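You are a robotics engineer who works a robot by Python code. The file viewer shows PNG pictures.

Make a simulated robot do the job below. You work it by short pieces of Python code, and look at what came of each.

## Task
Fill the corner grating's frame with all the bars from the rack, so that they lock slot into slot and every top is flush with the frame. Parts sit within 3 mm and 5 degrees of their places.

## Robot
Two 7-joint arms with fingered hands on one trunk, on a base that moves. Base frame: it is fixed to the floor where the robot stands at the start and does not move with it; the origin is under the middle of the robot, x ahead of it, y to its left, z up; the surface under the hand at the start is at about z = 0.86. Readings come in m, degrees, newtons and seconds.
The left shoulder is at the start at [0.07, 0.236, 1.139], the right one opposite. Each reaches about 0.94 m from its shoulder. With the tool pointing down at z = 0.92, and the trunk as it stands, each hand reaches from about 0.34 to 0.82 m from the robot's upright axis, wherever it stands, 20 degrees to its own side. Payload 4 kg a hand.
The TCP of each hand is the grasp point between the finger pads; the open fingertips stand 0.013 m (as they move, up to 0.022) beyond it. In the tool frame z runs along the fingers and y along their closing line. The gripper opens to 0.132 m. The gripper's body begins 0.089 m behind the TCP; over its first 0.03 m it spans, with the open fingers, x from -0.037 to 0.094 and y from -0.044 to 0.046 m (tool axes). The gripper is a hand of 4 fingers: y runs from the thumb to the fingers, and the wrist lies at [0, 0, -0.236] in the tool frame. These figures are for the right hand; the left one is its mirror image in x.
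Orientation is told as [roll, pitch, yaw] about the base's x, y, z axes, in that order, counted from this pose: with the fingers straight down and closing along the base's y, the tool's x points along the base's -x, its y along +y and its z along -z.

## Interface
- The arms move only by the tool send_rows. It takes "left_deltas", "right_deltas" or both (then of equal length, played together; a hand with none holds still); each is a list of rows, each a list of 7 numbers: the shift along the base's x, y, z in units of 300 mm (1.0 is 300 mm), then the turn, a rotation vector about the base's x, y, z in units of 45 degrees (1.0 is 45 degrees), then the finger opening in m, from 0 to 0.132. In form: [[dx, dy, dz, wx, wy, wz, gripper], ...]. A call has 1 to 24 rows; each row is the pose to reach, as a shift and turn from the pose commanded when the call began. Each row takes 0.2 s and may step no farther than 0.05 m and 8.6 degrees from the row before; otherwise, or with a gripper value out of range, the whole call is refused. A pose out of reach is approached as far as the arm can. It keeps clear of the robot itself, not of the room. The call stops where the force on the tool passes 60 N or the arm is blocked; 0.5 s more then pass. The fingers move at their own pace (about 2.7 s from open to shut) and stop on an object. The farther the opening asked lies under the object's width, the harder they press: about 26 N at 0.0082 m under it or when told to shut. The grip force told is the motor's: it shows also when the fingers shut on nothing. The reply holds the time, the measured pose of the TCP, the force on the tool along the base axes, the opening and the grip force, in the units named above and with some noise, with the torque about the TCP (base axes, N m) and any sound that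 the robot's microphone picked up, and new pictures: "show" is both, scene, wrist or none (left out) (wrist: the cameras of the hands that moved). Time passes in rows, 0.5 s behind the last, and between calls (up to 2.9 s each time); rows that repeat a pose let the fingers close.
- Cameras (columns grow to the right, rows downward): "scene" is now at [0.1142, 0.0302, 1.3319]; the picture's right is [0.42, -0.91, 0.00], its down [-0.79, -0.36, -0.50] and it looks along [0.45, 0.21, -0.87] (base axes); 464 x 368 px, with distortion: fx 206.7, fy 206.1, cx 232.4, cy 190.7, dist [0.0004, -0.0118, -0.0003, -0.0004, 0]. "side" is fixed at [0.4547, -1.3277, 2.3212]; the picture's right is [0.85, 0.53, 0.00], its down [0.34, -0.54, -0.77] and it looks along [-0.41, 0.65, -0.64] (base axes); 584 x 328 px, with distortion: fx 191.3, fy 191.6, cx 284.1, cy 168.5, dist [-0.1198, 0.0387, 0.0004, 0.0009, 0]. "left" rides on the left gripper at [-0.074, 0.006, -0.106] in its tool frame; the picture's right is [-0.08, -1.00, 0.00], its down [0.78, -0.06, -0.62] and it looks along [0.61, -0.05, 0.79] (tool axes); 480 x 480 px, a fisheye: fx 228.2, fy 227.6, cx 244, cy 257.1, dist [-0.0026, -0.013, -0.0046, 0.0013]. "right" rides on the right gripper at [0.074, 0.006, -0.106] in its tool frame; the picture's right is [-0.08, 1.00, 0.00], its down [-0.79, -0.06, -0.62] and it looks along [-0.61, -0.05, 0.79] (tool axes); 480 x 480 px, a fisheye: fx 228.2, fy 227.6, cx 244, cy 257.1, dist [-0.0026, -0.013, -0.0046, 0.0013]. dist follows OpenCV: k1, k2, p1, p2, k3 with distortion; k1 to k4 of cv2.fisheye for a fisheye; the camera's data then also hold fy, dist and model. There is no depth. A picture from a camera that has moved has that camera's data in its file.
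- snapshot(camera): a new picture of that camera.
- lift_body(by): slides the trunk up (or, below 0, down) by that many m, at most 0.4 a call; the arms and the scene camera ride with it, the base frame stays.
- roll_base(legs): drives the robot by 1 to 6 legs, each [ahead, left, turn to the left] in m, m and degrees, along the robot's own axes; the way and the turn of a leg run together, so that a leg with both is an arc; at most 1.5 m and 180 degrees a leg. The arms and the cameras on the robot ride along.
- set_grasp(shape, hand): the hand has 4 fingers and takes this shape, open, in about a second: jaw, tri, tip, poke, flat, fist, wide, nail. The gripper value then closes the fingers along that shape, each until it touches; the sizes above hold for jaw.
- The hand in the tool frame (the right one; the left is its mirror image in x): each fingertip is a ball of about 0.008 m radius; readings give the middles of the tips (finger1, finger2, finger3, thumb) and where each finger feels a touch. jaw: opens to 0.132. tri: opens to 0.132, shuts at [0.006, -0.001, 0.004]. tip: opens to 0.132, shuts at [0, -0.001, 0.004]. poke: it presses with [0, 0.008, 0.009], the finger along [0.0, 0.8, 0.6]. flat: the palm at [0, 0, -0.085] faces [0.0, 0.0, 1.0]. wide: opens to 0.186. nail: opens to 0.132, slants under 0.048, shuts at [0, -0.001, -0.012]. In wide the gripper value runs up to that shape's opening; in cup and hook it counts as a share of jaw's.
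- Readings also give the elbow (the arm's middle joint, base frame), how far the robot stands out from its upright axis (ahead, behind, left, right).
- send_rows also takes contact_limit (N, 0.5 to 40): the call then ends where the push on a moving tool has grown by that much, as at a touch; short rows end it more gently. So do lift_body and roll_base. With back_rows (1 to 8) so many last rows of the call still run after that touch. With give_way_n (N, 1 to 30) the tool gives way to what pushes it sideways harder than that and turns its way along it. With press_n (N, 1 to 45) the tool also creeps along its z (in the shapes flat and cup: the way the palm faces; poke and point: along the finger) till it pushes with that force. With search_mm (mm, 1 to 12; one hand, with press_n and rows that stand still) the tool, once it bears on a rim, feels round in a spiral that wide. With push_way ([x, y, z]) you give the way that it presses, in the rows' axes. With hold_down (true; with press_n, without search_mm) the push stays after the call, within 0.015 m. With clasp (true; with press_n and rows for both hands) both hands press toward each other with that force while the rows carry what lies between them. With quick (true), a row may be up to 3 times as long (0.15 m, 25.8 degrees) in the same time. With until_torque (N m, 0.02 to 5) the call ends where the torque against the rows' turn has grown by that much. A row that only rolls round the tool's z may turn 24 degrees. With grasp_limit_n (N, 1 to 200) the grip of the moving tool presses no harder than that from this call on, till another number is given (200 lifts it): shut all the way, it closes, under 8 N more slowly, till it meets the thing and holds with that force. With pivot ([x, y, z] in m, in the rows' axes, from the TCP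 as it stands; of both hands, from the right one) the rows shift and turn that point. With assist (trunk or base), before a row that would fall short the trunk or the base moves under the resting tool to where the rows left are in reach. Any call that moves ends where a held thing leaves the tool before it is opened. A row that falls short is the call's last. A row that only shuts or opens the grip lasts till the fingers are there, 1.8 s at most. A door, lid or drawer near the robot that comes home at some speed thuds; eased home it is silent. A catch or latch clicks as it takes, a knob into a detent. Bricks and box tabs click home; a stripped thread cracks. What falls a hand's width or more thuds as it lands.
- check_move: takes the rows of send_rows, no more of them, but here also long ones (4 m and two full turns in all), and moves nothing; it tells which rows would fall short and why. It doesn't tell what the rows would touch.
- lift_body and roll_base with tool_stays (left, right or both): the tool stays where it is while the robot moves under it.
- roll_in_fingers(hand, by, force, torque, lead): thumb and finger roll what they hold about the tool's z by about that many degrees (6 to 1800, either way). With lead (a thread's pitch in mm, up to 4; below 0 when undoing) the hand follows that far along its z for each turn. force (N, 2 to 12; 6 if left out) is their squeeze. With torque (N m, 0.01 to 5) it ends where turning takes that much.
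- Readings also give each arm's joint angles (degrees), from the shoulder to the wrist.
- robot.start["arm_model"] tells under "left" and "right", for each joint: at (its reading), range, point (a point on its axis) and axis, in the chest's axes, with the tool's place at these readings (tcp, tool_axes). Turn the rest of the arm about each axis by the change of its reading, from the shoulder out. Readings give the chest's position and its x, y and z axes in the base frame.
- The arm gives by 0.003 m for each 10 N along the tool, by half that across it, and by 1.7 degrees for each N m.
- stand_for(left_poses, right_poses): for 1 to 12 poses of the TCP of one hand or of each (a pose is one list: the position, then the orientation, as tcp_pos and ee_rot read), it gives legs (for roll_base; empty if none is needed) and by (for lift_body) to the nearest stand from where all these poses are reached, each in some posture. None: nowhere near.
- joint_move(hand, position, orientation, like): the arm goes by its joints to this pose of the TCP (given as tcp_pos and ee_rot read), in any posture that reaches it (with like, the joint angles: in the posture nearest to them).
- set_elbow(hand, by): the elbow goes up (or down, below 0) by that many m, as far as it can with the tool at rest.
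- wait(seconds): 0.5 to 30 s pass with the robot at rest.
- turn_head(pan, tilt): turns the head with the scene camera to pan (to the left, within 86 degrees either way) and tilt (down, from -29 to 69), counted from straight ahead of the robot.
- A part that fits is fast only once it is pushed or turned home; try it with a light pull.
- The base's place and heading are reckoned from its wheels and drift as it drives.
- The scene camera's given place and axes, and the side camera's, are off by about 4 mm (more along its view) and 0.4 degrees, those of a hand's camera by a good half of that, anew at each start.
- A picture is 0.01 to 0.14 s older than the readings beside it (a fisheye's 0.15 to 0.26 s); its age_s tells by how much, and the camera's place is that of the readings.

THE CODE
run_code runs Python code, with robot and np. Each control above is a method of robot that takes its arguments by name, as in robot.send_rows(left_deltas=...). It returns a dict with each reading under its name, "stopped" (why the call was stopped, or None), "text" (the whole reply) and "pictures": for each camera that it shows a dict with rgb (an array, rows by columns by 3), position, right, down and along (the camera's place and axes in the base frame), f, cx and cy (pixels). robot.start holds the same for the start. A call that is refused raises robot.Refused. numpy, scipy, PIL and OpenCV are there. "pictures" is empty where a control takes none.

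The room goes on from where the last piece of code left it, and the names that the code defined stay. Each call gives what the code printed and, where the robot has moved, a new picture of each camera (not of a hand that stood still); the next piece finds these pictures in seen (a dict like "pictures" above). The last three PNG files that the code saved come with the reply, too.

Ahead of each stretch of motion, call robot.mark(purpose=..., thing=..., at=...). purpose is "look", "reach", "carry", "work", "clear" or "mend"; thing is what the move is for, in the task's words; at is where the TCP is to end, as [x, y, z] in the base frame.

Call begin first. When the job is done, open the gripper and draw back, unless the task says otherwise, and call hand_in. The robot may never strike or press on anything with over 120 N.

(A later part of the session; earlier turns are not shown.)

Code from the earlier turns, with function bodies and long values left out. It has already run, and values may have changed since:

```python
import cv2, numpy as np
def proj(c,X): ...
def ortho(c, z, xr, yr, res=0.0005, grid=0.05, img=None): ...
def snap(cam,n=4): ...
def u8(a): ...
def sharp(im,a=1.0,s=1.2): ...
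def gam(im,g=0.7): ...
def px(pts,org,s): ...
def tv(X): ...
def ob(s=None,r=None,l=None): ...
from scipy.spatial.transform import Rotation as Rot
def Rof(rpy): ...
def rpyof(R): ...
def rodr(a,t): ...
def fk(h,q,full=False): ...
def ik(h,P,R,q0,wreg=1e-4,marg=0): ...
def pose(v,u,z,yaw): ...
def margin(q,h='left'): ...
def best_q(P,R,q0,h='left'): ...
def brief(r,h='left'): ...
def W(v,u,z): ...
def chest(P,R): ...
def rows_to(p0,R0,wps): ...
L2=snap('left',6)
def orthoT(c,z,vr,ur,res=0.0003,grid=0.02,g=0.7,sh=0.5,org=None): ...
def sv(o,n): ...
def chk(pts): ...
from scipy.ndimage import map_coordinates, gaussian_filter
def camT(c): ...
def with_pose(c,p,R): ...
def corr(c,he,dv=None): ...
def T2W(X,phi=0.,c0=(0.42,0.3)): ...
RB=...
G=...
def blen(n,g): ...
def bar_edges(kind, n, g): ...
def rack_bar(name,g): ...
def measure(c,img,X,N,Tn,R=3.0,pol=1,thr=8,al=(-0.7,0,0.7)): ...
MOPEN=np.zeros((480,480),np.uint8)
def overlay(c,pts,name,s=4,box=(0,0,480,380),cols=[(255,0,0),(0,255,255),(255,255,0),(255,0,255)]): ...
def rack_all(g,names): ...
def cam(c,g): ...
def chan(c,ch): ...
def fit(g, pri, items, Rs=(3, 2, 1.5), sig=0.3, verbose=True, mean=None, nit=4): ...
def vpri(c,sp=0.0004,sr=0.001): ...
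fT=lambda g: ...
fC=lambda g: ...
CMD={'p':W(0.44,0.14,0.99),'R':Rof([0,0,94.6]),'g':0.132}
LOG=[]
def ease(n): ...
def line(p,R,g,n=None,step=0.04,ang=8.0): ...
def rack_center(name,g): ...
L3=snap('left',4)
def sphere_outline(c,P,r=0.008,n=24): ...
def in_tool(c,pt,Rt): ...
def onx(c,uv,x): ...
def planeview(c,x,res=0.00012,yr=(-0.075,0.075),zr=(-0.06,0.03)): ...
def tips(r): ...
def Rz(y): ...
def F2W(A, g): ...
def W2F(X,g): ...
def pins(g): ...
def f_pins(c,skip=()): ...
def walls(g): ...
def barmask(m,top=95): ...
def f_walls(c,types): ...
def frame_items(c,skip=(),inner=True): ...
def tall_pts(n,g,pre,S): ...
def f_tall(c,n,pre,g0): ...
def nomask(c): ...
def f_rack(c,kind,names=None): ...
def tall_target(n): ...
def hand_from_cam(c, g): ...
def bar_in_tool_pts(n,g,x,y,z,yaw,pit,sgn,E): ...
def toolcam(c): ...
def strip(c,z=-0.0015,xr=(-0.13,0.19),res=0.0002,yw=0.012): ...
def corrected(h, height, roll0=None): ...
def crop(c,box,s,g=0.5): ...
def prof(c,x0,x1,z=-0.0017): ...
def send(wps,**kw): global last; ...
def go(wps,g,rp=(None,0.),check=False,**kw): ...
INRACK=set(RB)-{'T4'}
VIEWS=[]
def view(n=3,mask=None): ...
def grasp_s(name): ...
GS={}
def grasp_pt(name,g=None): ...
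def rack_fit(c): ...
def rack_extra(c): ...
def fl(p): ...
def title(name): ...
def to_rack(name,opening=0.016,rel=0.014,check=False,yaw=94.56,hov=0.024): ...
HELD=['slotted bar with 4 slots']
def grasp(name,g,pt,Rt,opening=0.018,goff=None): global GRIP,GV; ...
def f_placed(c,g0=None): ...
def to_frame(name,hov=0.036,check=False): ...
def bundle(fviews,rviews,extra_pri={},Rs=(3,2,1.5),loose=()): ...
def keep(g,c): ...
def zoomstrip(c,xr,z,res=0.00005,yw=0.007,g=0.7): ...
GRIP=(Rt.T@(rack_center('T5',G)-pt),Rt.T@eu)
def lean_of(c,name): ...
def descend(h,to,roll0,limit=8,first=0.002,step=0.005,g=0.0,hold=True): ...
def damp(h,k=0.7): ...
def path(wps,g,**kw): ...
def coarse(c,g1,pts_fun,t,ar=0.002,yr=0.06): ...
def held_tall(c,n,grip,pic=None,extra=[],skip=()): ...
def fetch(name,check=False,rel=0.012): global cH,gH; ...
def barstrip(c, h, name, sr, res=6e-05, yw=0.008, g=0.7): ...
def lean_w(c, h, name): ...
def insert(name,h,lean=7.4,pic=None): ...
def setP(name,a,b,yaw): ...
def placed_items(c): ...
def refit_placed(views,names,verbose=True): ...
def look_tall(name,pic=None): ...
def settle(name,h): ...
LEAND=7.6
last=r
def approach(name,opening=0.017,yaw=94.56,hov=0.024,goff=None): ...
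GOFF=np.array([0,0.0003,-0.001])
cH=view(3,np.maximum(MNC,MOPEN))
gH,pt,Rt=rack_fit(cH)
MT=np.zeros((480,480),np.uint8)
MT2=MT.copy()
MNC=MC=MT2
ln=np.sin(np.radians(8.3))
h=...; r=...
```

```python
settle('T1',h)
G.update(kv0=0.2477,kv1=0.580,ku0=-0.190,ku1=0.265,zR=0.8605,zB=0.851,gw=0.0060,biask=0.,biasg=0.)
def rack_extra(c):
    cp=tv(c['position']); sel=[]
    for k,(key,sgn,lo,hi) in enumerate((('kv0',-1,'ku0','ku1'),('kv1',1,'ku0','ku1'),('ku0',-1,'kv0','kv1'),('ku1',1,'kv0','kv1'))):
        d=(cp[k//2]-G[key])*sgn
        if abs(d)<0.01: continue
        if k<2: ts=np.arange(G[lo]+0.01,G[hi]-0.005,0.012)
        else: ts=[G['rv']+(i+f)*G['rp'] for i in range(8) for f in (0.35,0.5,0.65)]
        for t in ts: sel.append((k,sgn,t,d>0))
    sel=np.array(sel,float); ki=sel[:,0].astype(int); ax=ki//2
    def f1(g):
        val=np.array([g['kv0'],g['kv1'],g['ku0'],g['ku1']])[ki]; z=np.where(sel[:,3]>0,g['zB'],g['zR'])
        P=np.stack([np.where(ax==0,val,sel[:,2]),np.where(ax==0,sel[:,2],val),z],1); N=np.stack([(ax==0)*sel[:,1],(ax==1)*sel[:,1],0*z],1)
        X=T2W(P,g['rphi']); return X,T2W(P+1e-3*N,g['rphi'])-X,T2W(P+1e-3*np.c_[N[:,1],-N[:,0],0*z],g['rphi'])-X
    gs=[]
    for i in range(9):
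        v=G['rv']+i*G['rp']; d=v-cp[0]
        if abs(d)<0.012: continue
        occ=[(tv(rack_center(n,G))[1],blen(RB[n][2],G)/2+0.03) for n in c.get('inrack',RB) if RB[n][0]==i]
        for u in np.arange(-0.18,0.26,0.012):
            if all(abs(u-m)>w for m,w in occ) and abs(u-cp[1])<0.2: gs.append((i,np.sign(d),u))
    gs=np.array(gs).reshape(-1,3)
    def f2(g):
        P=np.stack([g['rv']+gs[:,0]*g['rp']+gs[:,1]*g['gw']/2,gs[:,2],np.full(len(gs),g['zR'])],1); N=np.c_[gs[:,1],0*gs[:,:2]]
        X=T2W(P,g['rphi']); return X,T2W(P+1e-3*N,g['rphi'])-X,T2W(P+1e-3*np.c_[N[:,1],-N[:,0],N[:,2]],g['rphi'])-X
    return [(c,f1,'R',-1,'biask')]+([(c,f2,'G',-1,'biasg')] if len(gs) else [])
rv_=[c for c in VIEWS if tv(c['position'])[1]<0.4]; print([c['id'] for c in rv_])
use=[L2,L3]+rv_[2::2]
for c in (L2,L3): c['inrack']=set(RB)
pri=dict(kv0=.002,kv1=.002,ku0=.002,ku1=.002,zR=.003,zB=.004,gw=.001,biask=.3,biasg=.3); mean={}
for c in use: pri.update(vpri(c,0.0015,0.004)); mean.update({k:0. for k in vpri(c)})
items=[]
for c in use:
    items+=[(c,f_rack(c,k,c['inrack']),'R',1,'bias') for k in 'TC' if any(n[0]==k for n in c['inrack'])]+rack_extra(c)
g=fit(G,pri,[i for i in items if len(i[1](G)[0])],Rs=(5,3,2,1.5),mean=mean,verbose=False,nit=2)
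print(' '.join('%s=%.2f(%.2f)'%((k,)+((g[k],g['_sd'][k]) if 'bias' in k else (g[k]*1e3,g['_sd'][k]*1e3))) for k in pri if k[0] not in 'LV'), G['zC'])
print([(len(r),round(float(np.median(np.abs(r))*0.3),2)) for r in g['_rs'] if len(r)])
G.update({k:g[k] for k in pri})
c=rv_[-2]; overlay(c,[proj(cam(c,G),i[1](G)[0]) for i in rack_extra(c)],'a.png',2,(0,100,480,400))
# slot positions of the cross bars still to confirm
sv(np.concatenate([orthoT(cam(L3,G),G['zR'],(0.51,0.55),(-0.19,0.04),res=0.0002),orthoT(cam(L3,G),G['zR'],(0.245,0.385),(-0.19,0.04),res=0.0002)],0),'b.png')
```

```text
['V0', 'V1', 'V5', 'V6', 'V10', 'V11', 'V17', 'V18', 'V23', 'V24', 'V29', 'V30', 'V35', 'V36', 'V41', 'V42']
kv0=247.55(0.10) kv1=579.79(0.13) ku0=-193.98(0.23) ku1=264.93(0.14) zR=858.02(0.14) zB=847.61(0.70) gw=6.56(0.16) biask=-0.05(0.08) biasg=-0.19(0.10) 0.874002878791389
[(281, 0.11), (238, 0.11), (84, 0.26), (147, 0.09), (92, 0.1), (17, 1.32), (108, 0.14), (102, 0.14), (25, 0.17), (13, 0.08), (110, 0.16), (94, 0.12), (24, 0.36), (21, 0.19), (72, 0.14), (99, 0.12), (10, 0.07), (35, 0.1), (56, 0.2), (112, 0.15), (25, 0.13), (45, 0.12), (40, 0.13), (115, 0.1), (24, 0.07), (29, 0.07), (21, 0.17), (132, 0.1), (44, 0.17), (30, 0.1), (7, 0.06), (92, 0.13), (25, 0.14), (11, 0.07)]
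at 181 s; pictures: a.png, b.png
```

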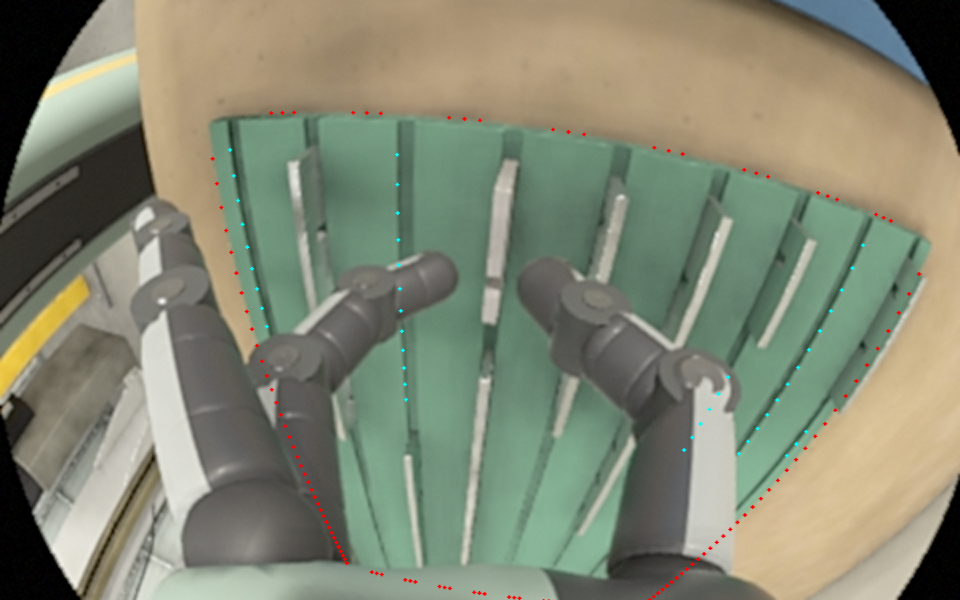

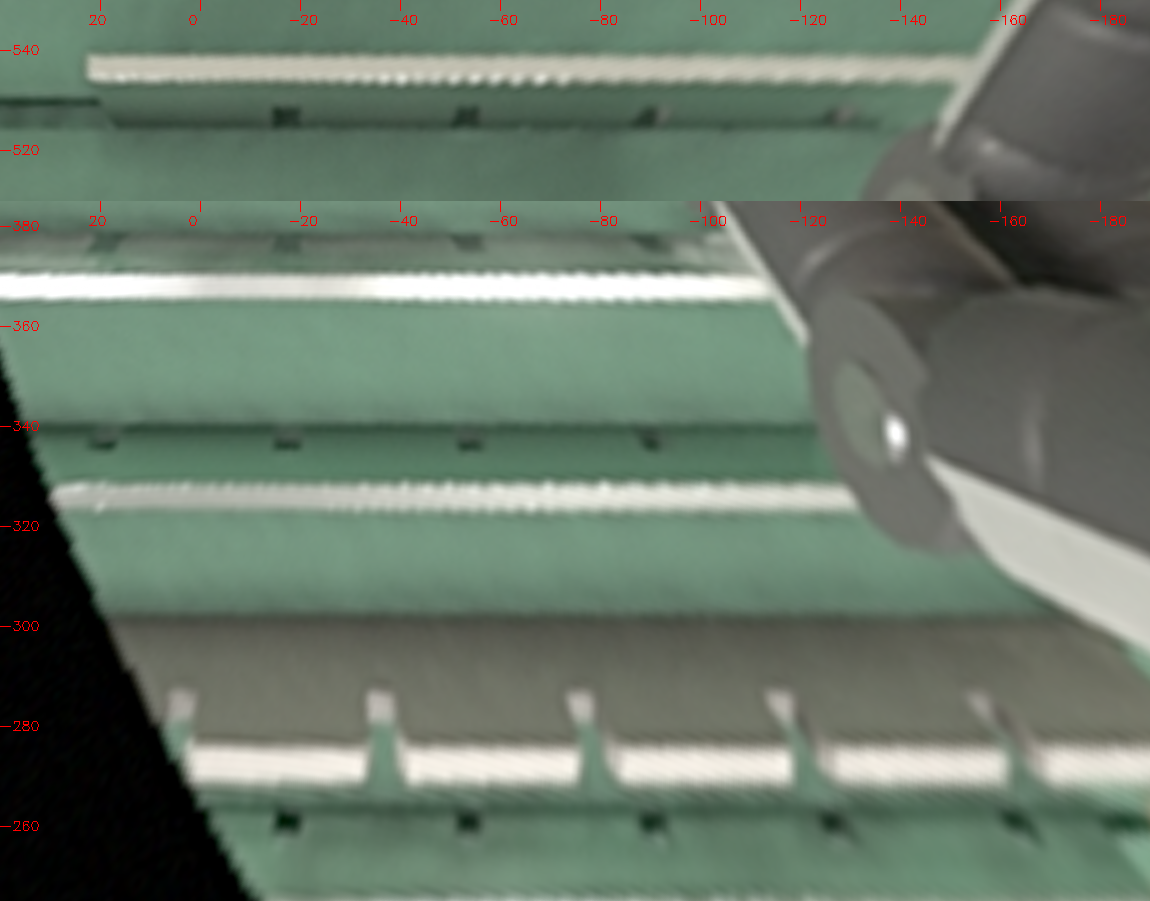

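```python
def tall_pts(n,g,pre,S):
    L=blen(n,g); s=S[:,0]-L/2; q=S[:,1]; y=g[pre+'yaw']; pt=g[pre+'pit']
    A=np.stack([g[pre+'a']+q*np.cos(y)+s*np.sin(y),g[pre+'b']+s*np.cos(y)-q*np.sin(y),g[pre+'z']+s*pt],1)
    return F2W(A[:,[1,0,2]] if g.get(pre+'sw') else A,g)
def f_cross(c,n,pre,g0,avoid=False):
    E=bar_edges('C',n,g0); keep=np.ones(len(E),bool)
    if avoid:
        ph=(E[:,0]-G['a']+G['p']/2)%G['p']-G['p']/2; keep=(np.abs(ph)>0.007)|(E[:,2]!=0)
    def fun(g):
        E=bar_edges('C',n,g)[keep]; X=tall_pts(n,g,pre,E)
        return X,tall_pts(n,g,pre,E[:,:2]+1e-3*E[:,2:])-X,tall_pts(n,g,pre,E[:,:2]+1e-3*np.c_[E[:,3],-E[:,2]])-X
    return fun
def slot_b(m,k): return G['PT%db'%m]-blen(m,G)/2+G['a']+k*G['p']
def cross_target(n):
    k=9-n; bs=[slot_b(m,k) for m in range(9,9-n,-1)]
    return 0.5*(min(bs)+max(bs)), G['r0']+0.0001-G['a']+blen(n,G)/2
def placed_items(c):
    it=[]
    for nm in sorted(c['placed']):
        f=f_tall(c,RB[nm][2],'P'+nm,G) if nm[0]=='T' else f_cross(c,RB[nm][2],'P'+nm,G,True)
        if nm[0]=='T':
            # leave out the slot edges where a cross bar sits
            X,N,_=f(G); A=W2F(X,G); Nb=W2F(X+N,G)[:,1]-A[:,1]; bad=np.zeros(len(X),bool)
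            for m in c['placed']:
                if m[0]=='C': bad|=(np.abs(A[:,1]-G['P'+m+'a'])<0.007)&(np.abs(Nb)>5e-4)
            f=(lambda f,ok:(lambda g:[a[ok] for a in f(g)]))(f,~bad)
        x=proj(c,f(G)[0])
        if np.sum((np.hypot(x[:,0]-244,x[:,1]-257)<238)&(x[:,1]<375))>3: it.append((c,f,'R',1,'bias'))
    return it
def held_cross(c,n,grip,pic=None,free=False):
    vp=vpri(c,0.0015,0.004); items=frame_items(c)+placed_items(c)
    g1=fit(G,vp,items,Rs=(4,2.5,1.5),verbose=False,nit=2)
    pt,Rt=hand_from_cam(c,g1)
    A=W2F(pt+Rt@grip[0],g1); ax=W2F(pt+Rt@(grip[0]+grip[1]),g1)-A
    if ax[0]<0: ax=-ax
    g1.update(Hsw=True,Ha=A[1],Hb=A[0],Hz=A[2],Hyaw=np.arctan2(ax[1],ax[0]),Hpit=ax[2]); g0=dict(g1); L=blen(n,G)
    S=np.linspace(0.003,L-0.003,60)
    da,dy=coarse(c,g1,lambda gg,q:tall_pts(n,gg,'H',np.c_[S,np.full(60,q)]),0.004); g1['Ha']+=da; g1['Hyaw']+=dy
    cb=nomask(c); cb['mask']=np.zeros((480,480),np.uint8); cb['mask'][224:256]=1
    hp=dict(Ha=.002,Hb=.0003,Hz=.0001,Hyaw=.01,Hpit=.004 if n>2 else .002)
    g2=fit(g1,hp,[(cb,f_cross(c,n,'H',g1,True),'R',1,'bias')],Rs=(4,2.5,1.5),verbose=False,nit=2)
    rs=np.concatenate(g1['_rs']); print('res',len(rs),round(float(np.median(np.abs(rs))*0.3),2),'bar',len(g2['_rs'][0]),round(float(np.median(np.abs(g2['_rs'][0]))*0.3),2),'view',np.round([g1[k]*1e3 for k in vp],1),'slip',np.round([(g2[k]-g0[k])*1e3 for k in hp],2))
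    a,b=cross_target(n)
    g2['off']=(g2['Ha']-a,g2['Hb']-b,g2['Hz']-G['zF'],g2['Hyaw'],g2['Hpit']); g2['pt'],g2['Rt']=pt,Rt
    print('bar off: across %.2f along %.2f  top above frame %.2f mm yaw %.2f pitch %.2f deg'%(*(np.array(g2['off'][:3])*1e3),*np.degrees(g2['off'][3:])),'hand rpy',rpyof(Rt).round(2),'hand-cmd',np.round((pt-CMD['p'])*1e3,1))
    if pic:
        cc=cam(c,g2); overlay(c,[proj(cc,f_cross(cc,n,'H',g2)(g2)[0])]+[np.concatenate([proj(cc,i[1](g2)[0]) for i in items])],pic,2,(40,0,440,380))
    return g2
def axes(h):
    ea=F2W(np.array([1.,0,0]),G)-F2W(np.zeros(3),G); eb=F2W(np.array([0,1.,0]),G)-F2W(np.zeros(3),G)
    return (eb,ea) if h.get('Hsw') else (ea,eb)
def corrected(h,height,roll0=None):
    da,db,dz,yaw,pit=h['off']; ea,eb=axes(h); ez=np.array([0,0,1.])
    B=F2W(np.array([h['Hb'],h['Ha'],h['Hz']] if h.get('Hsw') else [h['Ha'],h['Hb'],h['Hz']]),h)
    ax=np.sin(yaw)*ea+np.cos(yaw)*eb+pit*ez; ax/=np.linalg.norm(ax); w=np.cross(ax,eb)
    if roll0 is not None: w=w+h['Rt'][:,0]*(roll0-h['Rt'][2,1])*np.sign(h['Rt'][2,2])
    dR=Rot.from_rotvec(w).as_matrix(); Bn=B-da*ea-db*eb+(height-dz)*ez; pn=Bn+dR@(h['pt']-B)
    return CMD['p']+(pn-h['pt']),dR@CMD['R']
def barstrip(c,h,name,sr,res=0.00006,yw=0.008,g=0.7):
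    cc=cam(c,h); n=RB[name][2]; ss=np.arange(sr[0],sr[1],res*np.sign(sr[1]-sr[0])); qs=np.arange(yw,-yw,-res); Ss,Qs=np.meshgrid(ss,qs)
    sq=np.sign(h['Rt'][:,1]@axes(h)[0])
    uv=proj(cc,tall_pts(n,h,'H',np.c_[Ss.ravel(),sq*Qs.ravel()])).reshape(*Ss.shape,2).astype(np.float32)
    o=u8(cv2.remap(gam(sharp(c['rgb'],0.8,1.0),g).astype(np.float32),uv[...,0],uv[...,1],cv2.INTER_CUBIC)).copy()
    for y in np.arange(-7,8,1 if res<1e-4 else 2):
        r_=int(round((yw-y*1e-3)/res)); cv2.line(o,(0,r_),(8,r_),(255,0,0),1); cv2.putText(o,'%d'%y,(10,r_+4),0,0.4,(255,0,0),1)
    print('camera across',round(sq*((cc['position']-tall_pts(n,h,'H',np.array([[blen(n,G)/2,0]]))[0])@axes(h)[0])*1e3,2))
    return o
for n in range(1,10):
    k=(n-1)//2 if n%2 else n//2-1; GS['C%d'%n]=G['a']+k*G['p']+(-0.0135 if n%2 else 0.0135)
def cross_yaw(name): return 4.58 if RB[name][3]>0 else 184.58
def to_frame_c(name,hov=0.026,check=False):
    n,sg=RB[name][2:]; b,a=cross_target(n); B=F2W(np.array([a,b,G['zF']+hov]),G)
    y0=CMD['yaw']; yaw=cross_yaw(name); R=Rof([LEAND,0,yaw]); tgt=B-R@GRIP[0]
    p=CMD['p'].copy(); up=p.copy(); up[2]=0.935
    robot.mark(purpose='carry',thing=title(name),at=fl(tgt-[0,0,hov]))
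    a,b=tv(p),tv(tgt); wps=[(up,y0,0.03)]
    f=(a[1]-0.30)/(a[1]-b[1]); vm=a[0]+f*(b[0]-a[0])
    if vm<0.34: wps.append((W(0.35,0.30,0.94),y0+f*(yaw-y0),0.10))
    wps+=[(np.array([tgt[0],tgt[1],0.94]),yaw,0.012),(tgt,yaw)]
    r=go(wps,0.0,check=check,acc=0.008); brief(r); print(r['left_fingertips']); return r
def look_cross(name,pic=None,n=3):
    c=view(n,barmask(MC,0 if RB[name][2]>4 else 90)); return held_cross(c,RB[name][2],GRIP,pic=pic)
def fetch(name,check=False,rel=0.009):
    global cH,gH
    to_rack(name,opening=0.014,check=check,rel=rel)
    cH=view(2,MNC); gH,pt,Rt=rack_fit(cH)
    if abs(gH[cH['id']+'_2'])>0.0025:
        robot.wait(seconds=0.5); cH=view(2,MNC); gH,pt,Rt=rack_fit(cH)
    e=pt-CMD['p']; assert np.linalg.norm(e)<0.006 and np.median(np.abs(gH['_rs'][0]))*0.3<0.4
    r=grasp(name,gH,pt,Rt,opening=0.014)
    assert sum(t is not None for t in r.get('left_touch',[]))>=2 and r['stopped'] is None and abs(GRIP[0][1])<0.002
fv_=[c for c in VIEWS if tv(c['position'])[1]>0.4]; print([c['id'] for c in fv_])
VV={c['id']:c for c in VIEWS}
g=refit_placed([VV[i] for i in ('V25','V31','V37','V38','V40','V43','V44')],['T%d'%i for i in range(2,10)])
LEAND=8.0; GOFF=np.array([0,0.0007,-0.0012])
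fetch('C1',rel=0.0075)
```

```text
['V2', 'V3', 'V4', 'V7', 'V8', 'V9', 'V12', 'V13', 'V14', 'V15', 'V16', 'V19', 'V20', 'V21', 'V22', 'V25', 'V26', 'V27', 'V28', 'V31', 'V32', 'V33', 'V34', 'V37', 'V38', 'V39', 'V40', 'V43', 'V44', 'V45']
T2 da 0.24 db -0.83 dz -0.17 yaw 0.15  sd 0.07 0.14
T3 da -0.05 db 1.20 dz -0.18 yaw -0.36  sd 0.09 0.12
T4 da 0.24 db 0.98 dz -0.11 yaw -0.20  sd 0.06 0.08
T5 da 0.35 db 0.48 dz -0.09 yaw -0.10  sd 0.06 0.08
T6 da -0.04 db 0.15 dz -0.04 yaw -0.09  sd 0.07 0.08
T7 da 0.17 db -0.60 dz -0.00 yaw -0.01  sd 0.08 0.08
T8 da 0.02 db 0.81 dz -0.03 yaw -0.05  sd 0.08 0.08
T9 da 0.15 db 1.23 dz 0.30 yaw -0.00  sd 0.24 0.12
t 187.5 stopped None pos [0.4715, 0.2616, 0.8971] rot [8.2, 0.2, 94.4] F [0.3, -0.7, -0.1] T [0.03, 0.04, -0.01] w 0.0139 gf 0.0 q [62.5, 51.1, -94.5, 97.1, -68.7, -12.5, -22.5] chest [-0.0103, 0.1418, 1.4408]
rack res [(65, 0.18), (35, 0.15), (19, 0.05)] view [-0.3 -0.9 -0.7 -0.9 -0.2  0.8] rpy [ 8.2   0.21 94.54] hand-cmd [-0.5 -1.8  0.1]
t 189.5 stopped None pos [0.4733, 0.2639, 0.8737] rot [7.6, -0.1, 94.6] F [0.2, 0.5, 3.6] T [0.02, -0.04, 0.02] w 0.0022 gf 26.0 q [60.5, 49.6, -95.2, 93.8, -66.1, -13.8, -24.6] chest [-0.0106, 0.1416, 1.4407]
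touch [None, [-0.0002, 0.0021, 0.0041], None, [0.0001, -0.0029, 0.0054]]
rack res [(59, 0.2), (33, 0.16), (20, 0.08)] view [ 0.9 -0.2  0.7  0.6 -0.6  2.5] rpy [ 7.44 -0.23 94.57] hand-cmd [ 2.1 -1.2  2.5]
grip [-3.64  2.98  1.52] grasp pt [0.36 2.98 1.51] [-1.     -0.001   0.0039]
Traceback (most recent call last):
  File "code64", line 97, in <module>
    fetch('C1',rel=0.0075)
    ~~~~~^^^^^^^^^^^^^^^^^
  File "code64", line 92, in fetch
    assert sum(t is not None for t in r.get('left_touch',[]))>=2 and r['stopped'] is None and abs(GRIP[0][1])<0.002
           ^^^^^^^^^^^^^^^^^^^^^^^^^^^^^^^^^^^^^^^^^^^^^^^^^^^^^^^^^^^^^^^^^^^^^^^^^^^^^^^^^^^^^^^^^^^^^^^^^^^^^^^^
AssertionError
at 189 s; pictures: scene, left, side
```

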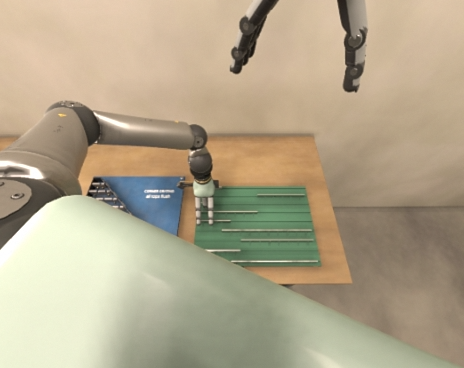

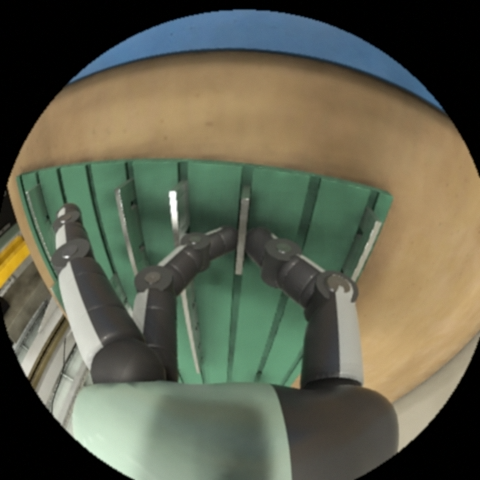

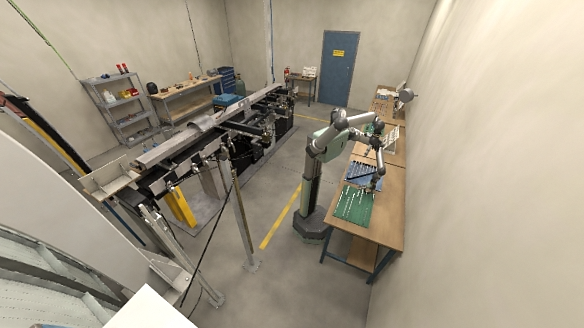

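```python
print(last['left_fingertips'],last['left_touch'],last.get('left_mean force'))
print(LOG[-1][-600:])
c=view(8,MNC); 
sv(np.concatenate([crop(cH,(170,150,320,300),5,0.6),crop(c,(170,150,320,300),5,0.6)],1),'a.png')
sv(strip(c,xr=(-0.05,0.04),res=0.00008,z=0.0015,yw=0.012),'b.png')
```

```text
[[-0.0226, 0.0993, -0.0085], [-0.0001, 0.0067, 0.0033], [0.0228, 0.0999, -0.0098], [-0.0004, -0.0077, 0.0018]] [None, [-0.0002, 0.0021, 0.0041], None, [0.0001, -0.0029, 0.0054]] [2.12, 1.23, 7.39]
ht_shape: jaw
right_fingertips: [[0.0231, 0.0734, 0.0049], [0.0, 0.0742, 0.0045], [-0.0229, 0.0744, 0.0053], [-0.0001, -0.0748, 0.0035]]
right_joint angles: [149.6, -2.2, -103.7, 83.7, -83.6, 60.8, 81.7]
right_elbow: [0.1526, -0.1263, 1.7349]
left joints allow a turn about the tool's z of: [160.0, -200.0]
trunk travel left (down, up): [-0.919, 0.021]
robot x, y, heading: [-0.016, 0.1396, -19.9]
stands out: [0.533, 0.288, 0.556, 0.293]
chest position: [-0.0106, 0.1416, 1.4407]
chest axes: [[0.9409, -0.3387, -0.0029], [0.3387, 0.9409, -0.0015], [0.0033, 0.0004, 1.0]]
head pan, tilt: [24.5, 60.0]
at 189 s; pictures: a.png, b.png
```

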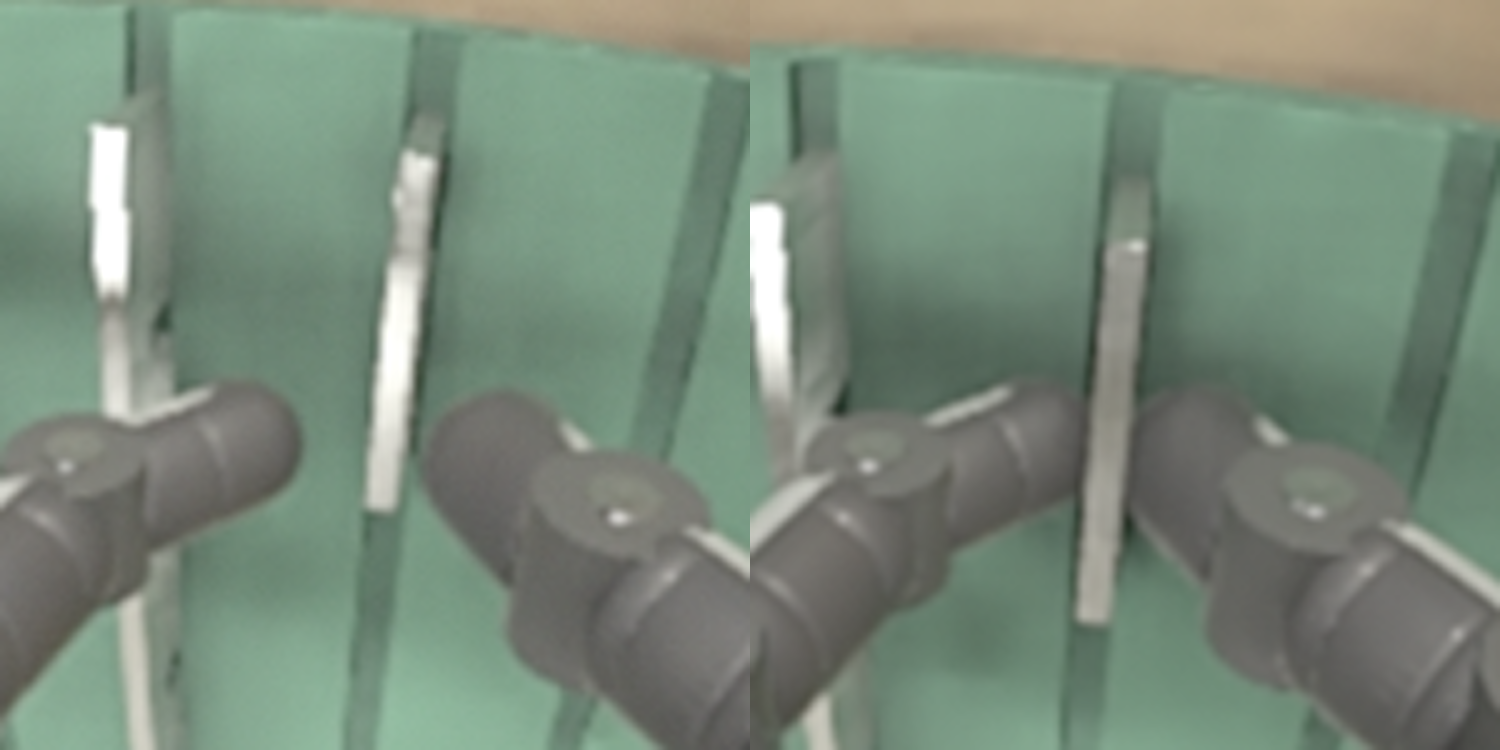

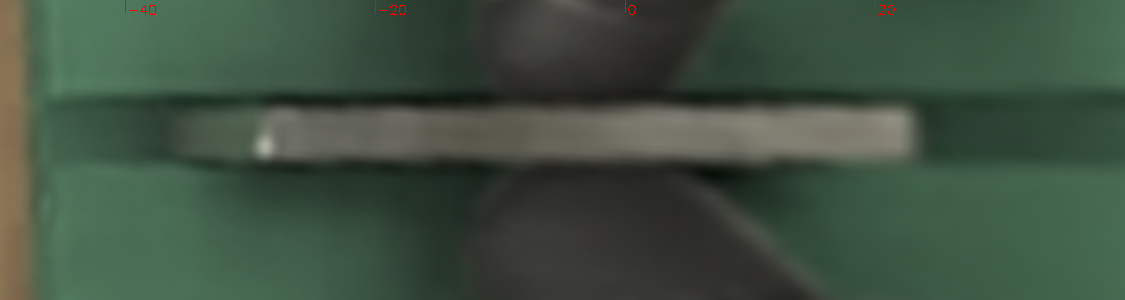

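```python
robot.mark(purpose='mend',thing='cross bar with 1 slot (pinch too shallow)',at=fl(CMD['p']))
INRACK.add('C1')
r=send([(CMD['p'],CMD['R'],0.012)]*2); brief(r); print(r['left_fingertips'],r.get('left_touch'),r.get('left_mean force'))
cH=view(4,MNC); gH,pt,Rt=rack_fit(cH); print('grasp pt',(Rt.T@(grasp_pt('C1',gH)[0]-pt)*1e3).round(2))
sv(crop(cH,(170,150,320,300),5,0.6),'a.png')
sv(strip(cH,xr=(-0.05,0.04),res=0.00008,z=-0.001,yw=0.012),'b.png')
```

```text
t 191.2 stopped None pos [0.4715, 0.2624, 0.8755] rot [7.8, -0.2, 94.5] F [-1.1, 0.8, 4.5] T [0.01, -0.02, 0.0] w 0.0135 gf 0.0 q [60.4, 49.6, -95.3, 93.7, -66.1, -13.6, -24.6] chest [-0.0123, 0.1422, 1.4406]
[[-0.0228, 0.0984, -0.0085], [-0.0001, 0.0108, 0.0052], [0.0228, 0.0999, -0.0098], [-0.0002, -0.0121, 0.0008]] [None, None, None, [0.0026, -0.0128, 0.012]] [-0.53, 0.01, 4.22]
rack res [(69, 0.19), (31, 0.2), (20, 0.12)] view [ 0.5 -0.5 -0.4  2.6  0.5 -0.6] rpy [ 7.78 -0.37 94.44] hand-cmd [-0.5 -1.4  0.7]
grasp pt [ 0.35  0.58 -0.65]
at 191 s; pictures: scene, left, side, a.png, b.png
```

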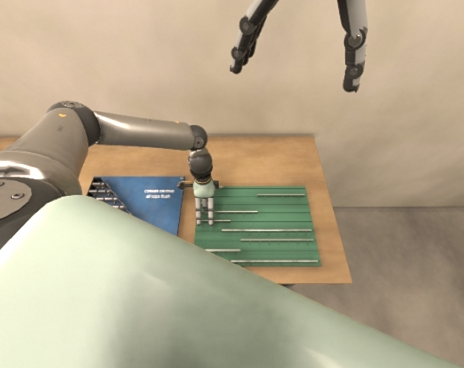

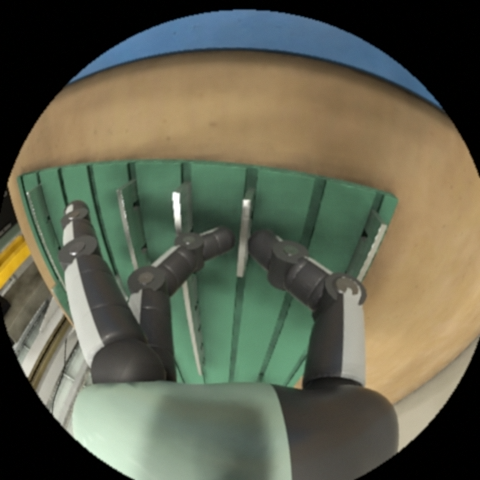

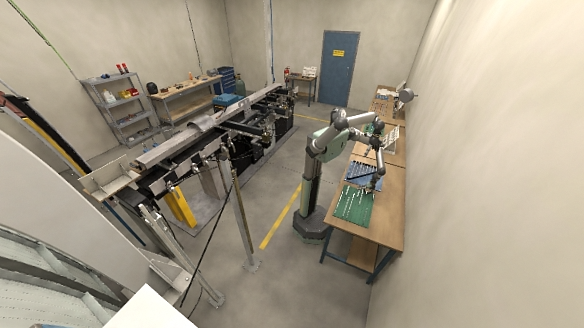

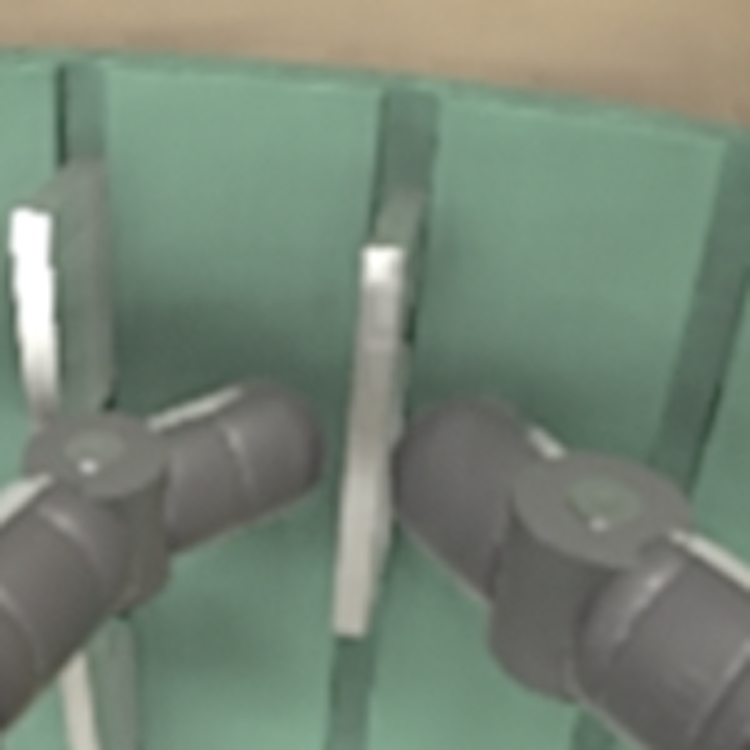

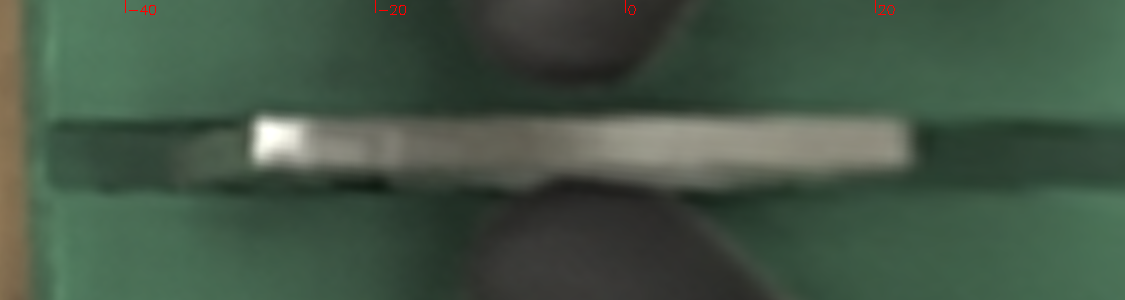

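```python
p=CMD['p']+[0,0,0.0026]
r=send([(p,CMD['R'],0.012),(p,CMD['R'],0.0)],grasp_limit_n=16); brief(r); print(r['left_fingertips'],r.get('left_touch'),r.get('left_mean force'))
GV=view(3,MNC); g,pt,Rt=rack_fit(GV); _,eu=grasp_pt('C1',g)
GRIP=(Rt.T@(rack_center('C1',g)-pt),Rt.T@eu); print('grip',(GRIP[0]*1e3).round(2),GRIP[1])
assert abs(GRIP[0][1])<0.0025 and GRIP[0][2]<0.003
INRACK.discard('C1'); HELD[0]=title('C1'); GOFF=np.array([0,0.0005,0.0012])
r=to_frame_c('C1',check=True); h=look_cross('C1','a.png',6); print(r['left_touch'])
sv(np.concatenate([barstrip(VIEWS[-1],h,'C1',(0.066,-0.010))]+[cv2.resize(strip(c_,xr=(-0.044,0.032),res=0.00006,z=GRIP[0][2],yw=0.008),(1267,267)) for c_ in (GV,VIEWS[-1])],0),'b.png')
```

```text
t 192.9 stopped None pos [0.471, 0.2634, 0.8736] rot [7.7, -0.3, 94.5] F [0.9, 0.6, 1.3] T [0.0, -0.01, -0.01] w 0.0011 gf 15.7 q [60.5, 49.8, -95.2, 94.1, -66.3, -13.7, -24.5] chest [-0.0108, 0.143, 1.4401]
[[-0.0228, 0.0906, -0.0032], [0.0003, 0.0058, 0.0051], [0.023, 0.0909, -0.0023], [0.0003, -0.0088, 0.004]] [None, [-0.0003, 0.0015, 0.0034], None, [0.0001, -0.0033, 0.0037]] None
rack res [(64, 0.22), (34, 0.22), (20, 0.06)] view [-0.1  1.2 -0.7  2.2  0.5  0.2] rpy [ 7.71 -0.36 94.54] hand-cmd [ 0.2 -0.5 -0.9]
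grip [-2.74  1.25  0.54] [-1.     -0.0008  0.0062]
19 every row is in reach
t 196.8 stopped None pos [0.2447, 0.4088, 0.9124] rot [8.0, 0.0, 4.3] F [1.7, 0.1, -0.4] T [-0.01, 0.01, 0.0] w 0.0009 gf 16.6 q [48.6, 75.7, -109.9, 136.2, -57.2, -49.9, -104.7] chest [-0.0117, 0.1419, 1.4396]
[[-0.0224, 0.0788, 0.0036], [0.0003, 0.0058, 0.0051], [0.023, 0.0833, 0.0016], [0.0003, -0.0088, 0.004]]
res 163 0.11 bar 1 0.23 view [ 0.2 -0.5  4.4  2.1  0.2  1.6] slip [ 1.22  0.26 -0.01 59.99 -0.13]
bar off: across 1.86 along 0.32  top above frame 29.87 mm yaw 3.66 pitch -0.30 deg hand rpy [ 8.18 -0.06  4.33] hand-cmd [ 0.1 -0.6  3.9]
[None, [-0.0002, 0.0011, 0.0037], None, [0.0005, -0.0024, 0.0035]]
camera across -9.63
at 197 s; pictures: scene, left, side, a.png, b.png
```

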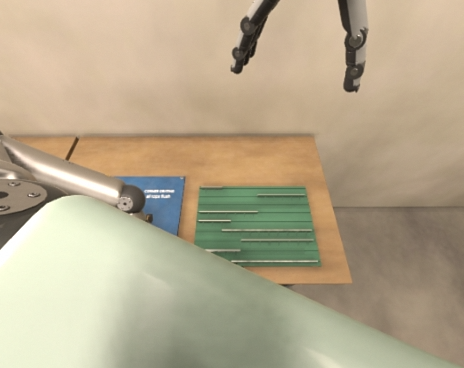

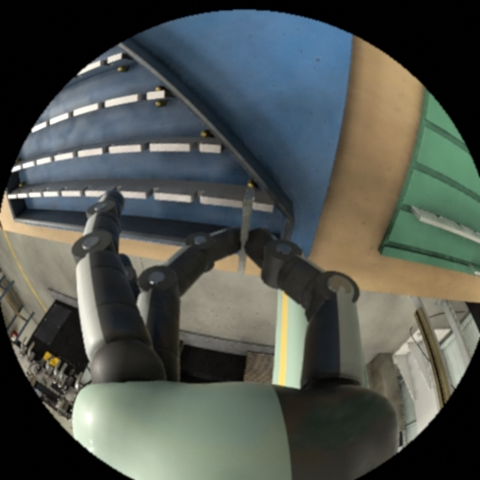

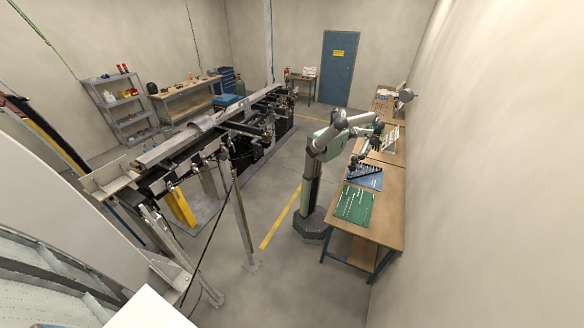

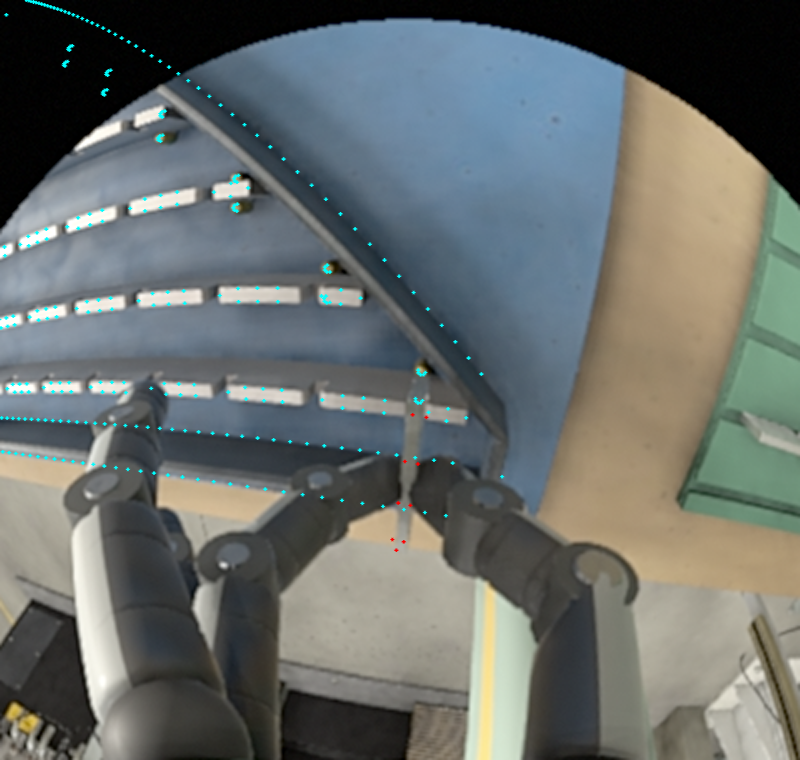

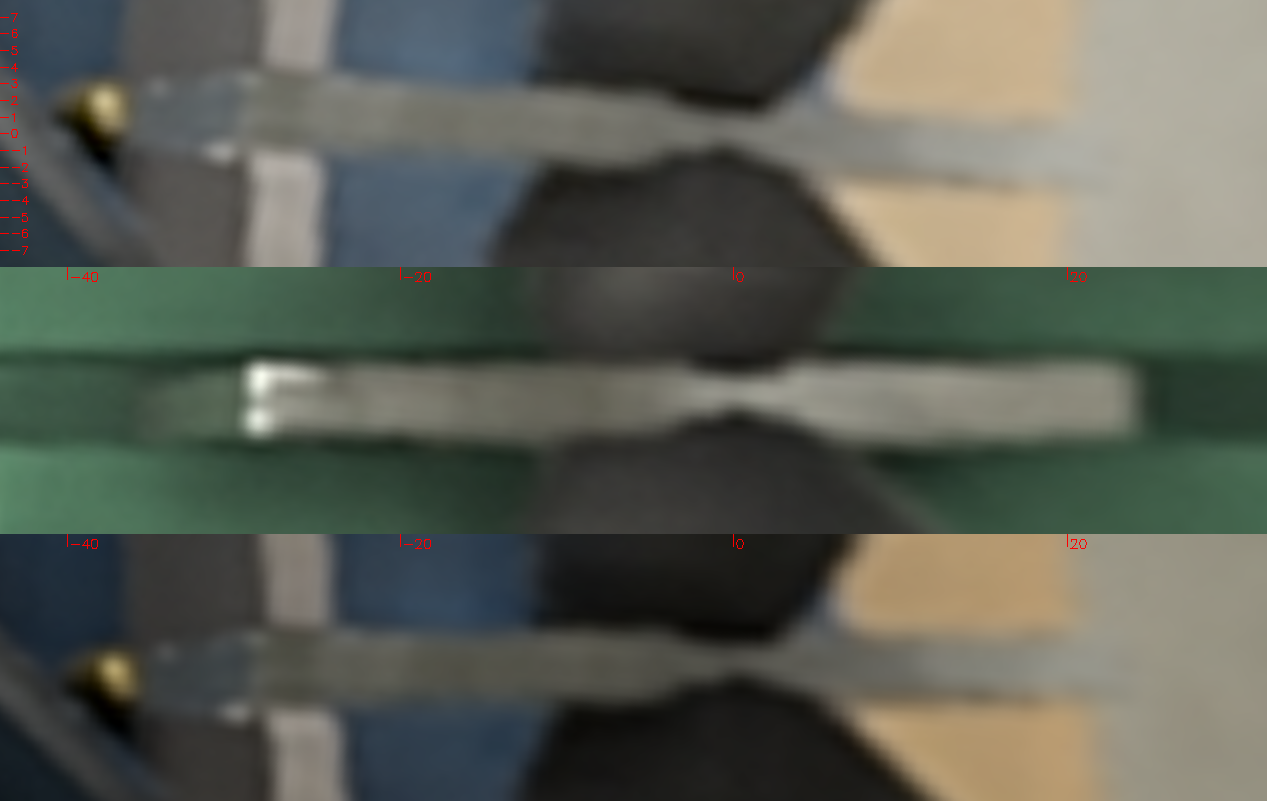

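```python
_measure=measure
def measure(c,img,X,N,Tn,R=3.0,pol=1,thr=8,al=(-0.7,0,0.7)):
    if pol!=0: return _measure(c,img,X,N,Tn,R,pol,thr,al)
    x=proj(c,X); t=proj(c,X+Tn)-x; t/=np.linalg.norm(t,axis=1,keepdims=True)
    n=np.stack([t[:,1],-t[:,0]],1); n*=np.sign(np.sum(n*(proj(c,X+N)-x),1))[:,None]
    s=np.arange(-R-0.5,R+0.51,0.125); d=0
    for ch in 'RGB':
        pr=0
        for k in (-1.5,-0.75,0,0.75,1.5):
            pts=x[:,None,:]+s[None,:,None]*n[:,None,:]+k*t[:,None,:]
            pr=pr+map_coordinates(chan(c,ch),[pts[...,1],pts[...,0]],order=3,mode='nearest')/5
        d=d+(pr[:,8:]-pr[:,:-8])**2
    d=np.sqrt(d); ss=s[4:-4]
    i=np.argmax(d*np.exp(-0.5*(ss/(1.0*R))**2),1); off=np.zeros(len(X)); ok=np.zeros(len(X),bool); st=np.zeros(len(X))
    for j,k in enumerate(i):
        while 0<k<len(ss)-1 and (d[j,k+1]>d[j,k] or d[j,k-1]>d[j,k]): k+=1 if d[j,k+1]>d[j,k-1] else -1
        if 0<k<len(ss)-1 and d[j,k]>7:
            w=np.clip(d[j]-0.7*d[j,k],0,None); l=k;h=k
            while l>0 and w[l-1]>0: l-=1
            while h<len(ss)-1 and w[h+1]>0: h+=1
            off[j]=(w[l:h+1]@ss[l:h+1])/w[l:h+1].sum(); ok[j]=True; st[j]=d[j,k]
    rr=np.hypot(x[:,0]-244,x[:,1]-257); ok&=(rr<238)&(x[:,1]<375)&(x[:,0]>4)&(x[:,0]<475)
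    if 'mask' in c: ok&=map_coordinates(c['mask'].astype(np.float32),[x[:,1],x[:,0]],order=0,mode='nearest')<0.5
    return x+off[:,None]*n,n,ok,st
def coarse_c(c,g1,n,ar=0.0025,yr=0.04):
    cc=cam(c,g1); L=blen(n,G); S=np.linspace(0.002,L-0.002,70); best=None
    for da in np.arange(-ar,ar+1e-9,0.00033):
        for dy in np.arange(-yr,yr+1e-9,0.003 if n>3 else 0.008):
            gg=dict(g1); gg['Ha']+=da; gg['Hyaw']+=dy; v=[]
            for q in (-0.0027,-0.0013,0.0013,0.0027):
                x=proj(cc,tall_pts(n,gg,'H',np.c_[S,np.full(70,q)])); xm=x.astype(np.float32)
                v.append(cv2.remap(c['rgb'].astype(np.float32) if c['rgb'].dtype!=np.float32 else c['rgb'],xm[:,:1],xm[:,1:],cv2.INTER_LINEAR)[:,0])
            ok=((x[:,1]<224)|(x[:,1]>256))&(x[:,1]>20)&(x[:,1]<375); nr=lambda a:np.linalg.norm(a,axis=1)
            s=np.sum((np.minimum(nr(v[1]-v[0]),60)+np.minimum(nr(v[2]-v[3]),60)-np.minimum(nr(v[2]-v[1]),60))[ok])
            if best is None or s>best[0]: best=(s,da,dy)
    return best[1],best[2]
def f_crossH(c,n,g0):
    L=blen(n,G); S=np.arange(0.003,L-0.002,0.004)
    E=np.array([(s,q*0.002,0,q) for s in S for q in (-1,1)]+[(0,0,-1,0),(L,0,1,0)],float)
    def fun(g):
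        X=tall_pts(n,g,'H',E); return X,tall_pts(n,g,'H',E[:,:2]+1e-3*E[:,2:])-X,tall_pts(n,g,'H',E[:,:2]+1e-3*np.c_[E[:,3],-E[:,2]])-X
    return fun
def held_cross(c,n,grip,pic=None):
    vp=vpri(c,0.0015,0.004); items=frame_items(c)+placed_items(c)
    g1=fit(G,vp,items,Rs=(5,2.5,1.5),verbose=False,nit=2)
    pt,Rt=hand_from_cam(c,g1)
    A=W2F(pt+Rt@grip[0],g1); ax=W2F(pt+Rt@(grip[0]+grip[1]),g1)-A
    if ax[0]<0: ax=-ax
    g1.update(Hsw=True,Ha=A[1],Hb=A[0],Hz=A[2],Hyaw=np.arctan2(ax[1],ax[0]),Hpit=ax[2],biasH=0.2); g0=dict(g1); L=blen(n,G)
    da,dy=coarse_c(c,g1,n); g1['Ha']+=da; g1['Hyaw']+=dy
    cb=nomask(c); cb['mask']=np.zeros((480,480),np.uint8); cb['mask'][224:256]=1
    hp=dict(Ha=.002,Hb=.0003,Hz=.0001,Hyaw=.01,Hpit=.002,biasH=0.5)
    g2=fit(g1,hp,[(cb,f_crossH(c,n,g1),'R',0,'biasH')],Rs=(2.5,2),verbose=False,nit=2)
    rs=np.concatenate(g1['_rs']); print('res',len(rs),round(float(np.median(np.abs(rs))*0.3),2),'bar',len(g2['_rs'][0]),round(float(np.median(np.abs(g2['_rs'][0]))*0.3),2),'view',np.round([g1[k]*1e3 for k in vp],1),'slip',np.round([(g2[k]-g0[k])*1e3 for k in hp][:5],2),'wide',round(g2['biasH'],2))
    a,b=cross_target(n)
    g2['off']=(g2['Ha']-a,g2['Hb']-b,g2['Hz']-G['zF'],g2['Hyaw'],g2['Hpit']); g2['pt'],g2['Rt']=pt,Rt; g2['stale']=np.linalg.norm([g1[k] for k in vp][:3])
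    print('bar off: across %.2f along %.2f  top above frame %.2f mm yaw %.2f pitch %.2f deg'%(*(np.array(g2['off'][:3])*1e3),*np.degrees(g2['off'][3:])),'hand rpy',rpyof(Rt).round(2),'hand-cmd',np.round((pt-CMD['p'])*1e3,1))
    if pic:
        cc=cam(c,g2); overlay(c,[proj(cc,f_crossH(cc,n,g2)(g2)[0])]+[np.concatenate([proj(cc,i[1](g2)[0]) for i in items])],pic,2,(40,0,440,380))
    return g2
r=send([(CMD['p'],CMD['R'],0.0)],grasp_limit_n=200); brief(r); print(r['left_fingertips'])
h=look_cross('C1',None,6)
sv(barstrip(VIEWS[-1],h,'C1',(0.066,-0.010)),'b.png')
```

```text
t 197.3 stopped None pos [0.2446, 0.4085, 0.9124] rot [8.0, 0.0, 4.4] F [-0.7, 0.5, -0.7] T [0.03, -0.01, 0.02] w 0.0009 gf 26.3 q [48.6, 75.6, -109.9, 136.1, -57.0, -49.9, -104.8] chest [-0.0121, 0.1421, 1.4396]
[[-0.0224, 0.0788, 0.0036], [0.0003, 0.0058, 0.0051], [0.023, 0.0833, 0.0016], [0.0006, -0.0084, 0.0024]]
res 154 0.1 bar 14 0.18 view [-0.3 -0.8  0.9  1.3 -0.9 -1.4] slip [  1.09   0.28  -0.01 -11.4   -0.11] wide 0.45
bar off: across 1.76 along 0.19  top above frame 26.63 mm yaw -0.48 pitch -0.34 deg hand rpy [ 8.04 -0.03  4.38] hand-cmd [-0.  -0.7  0.6]
camera across -9.44
at 197 s; pictures: scene, side, b.png
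```

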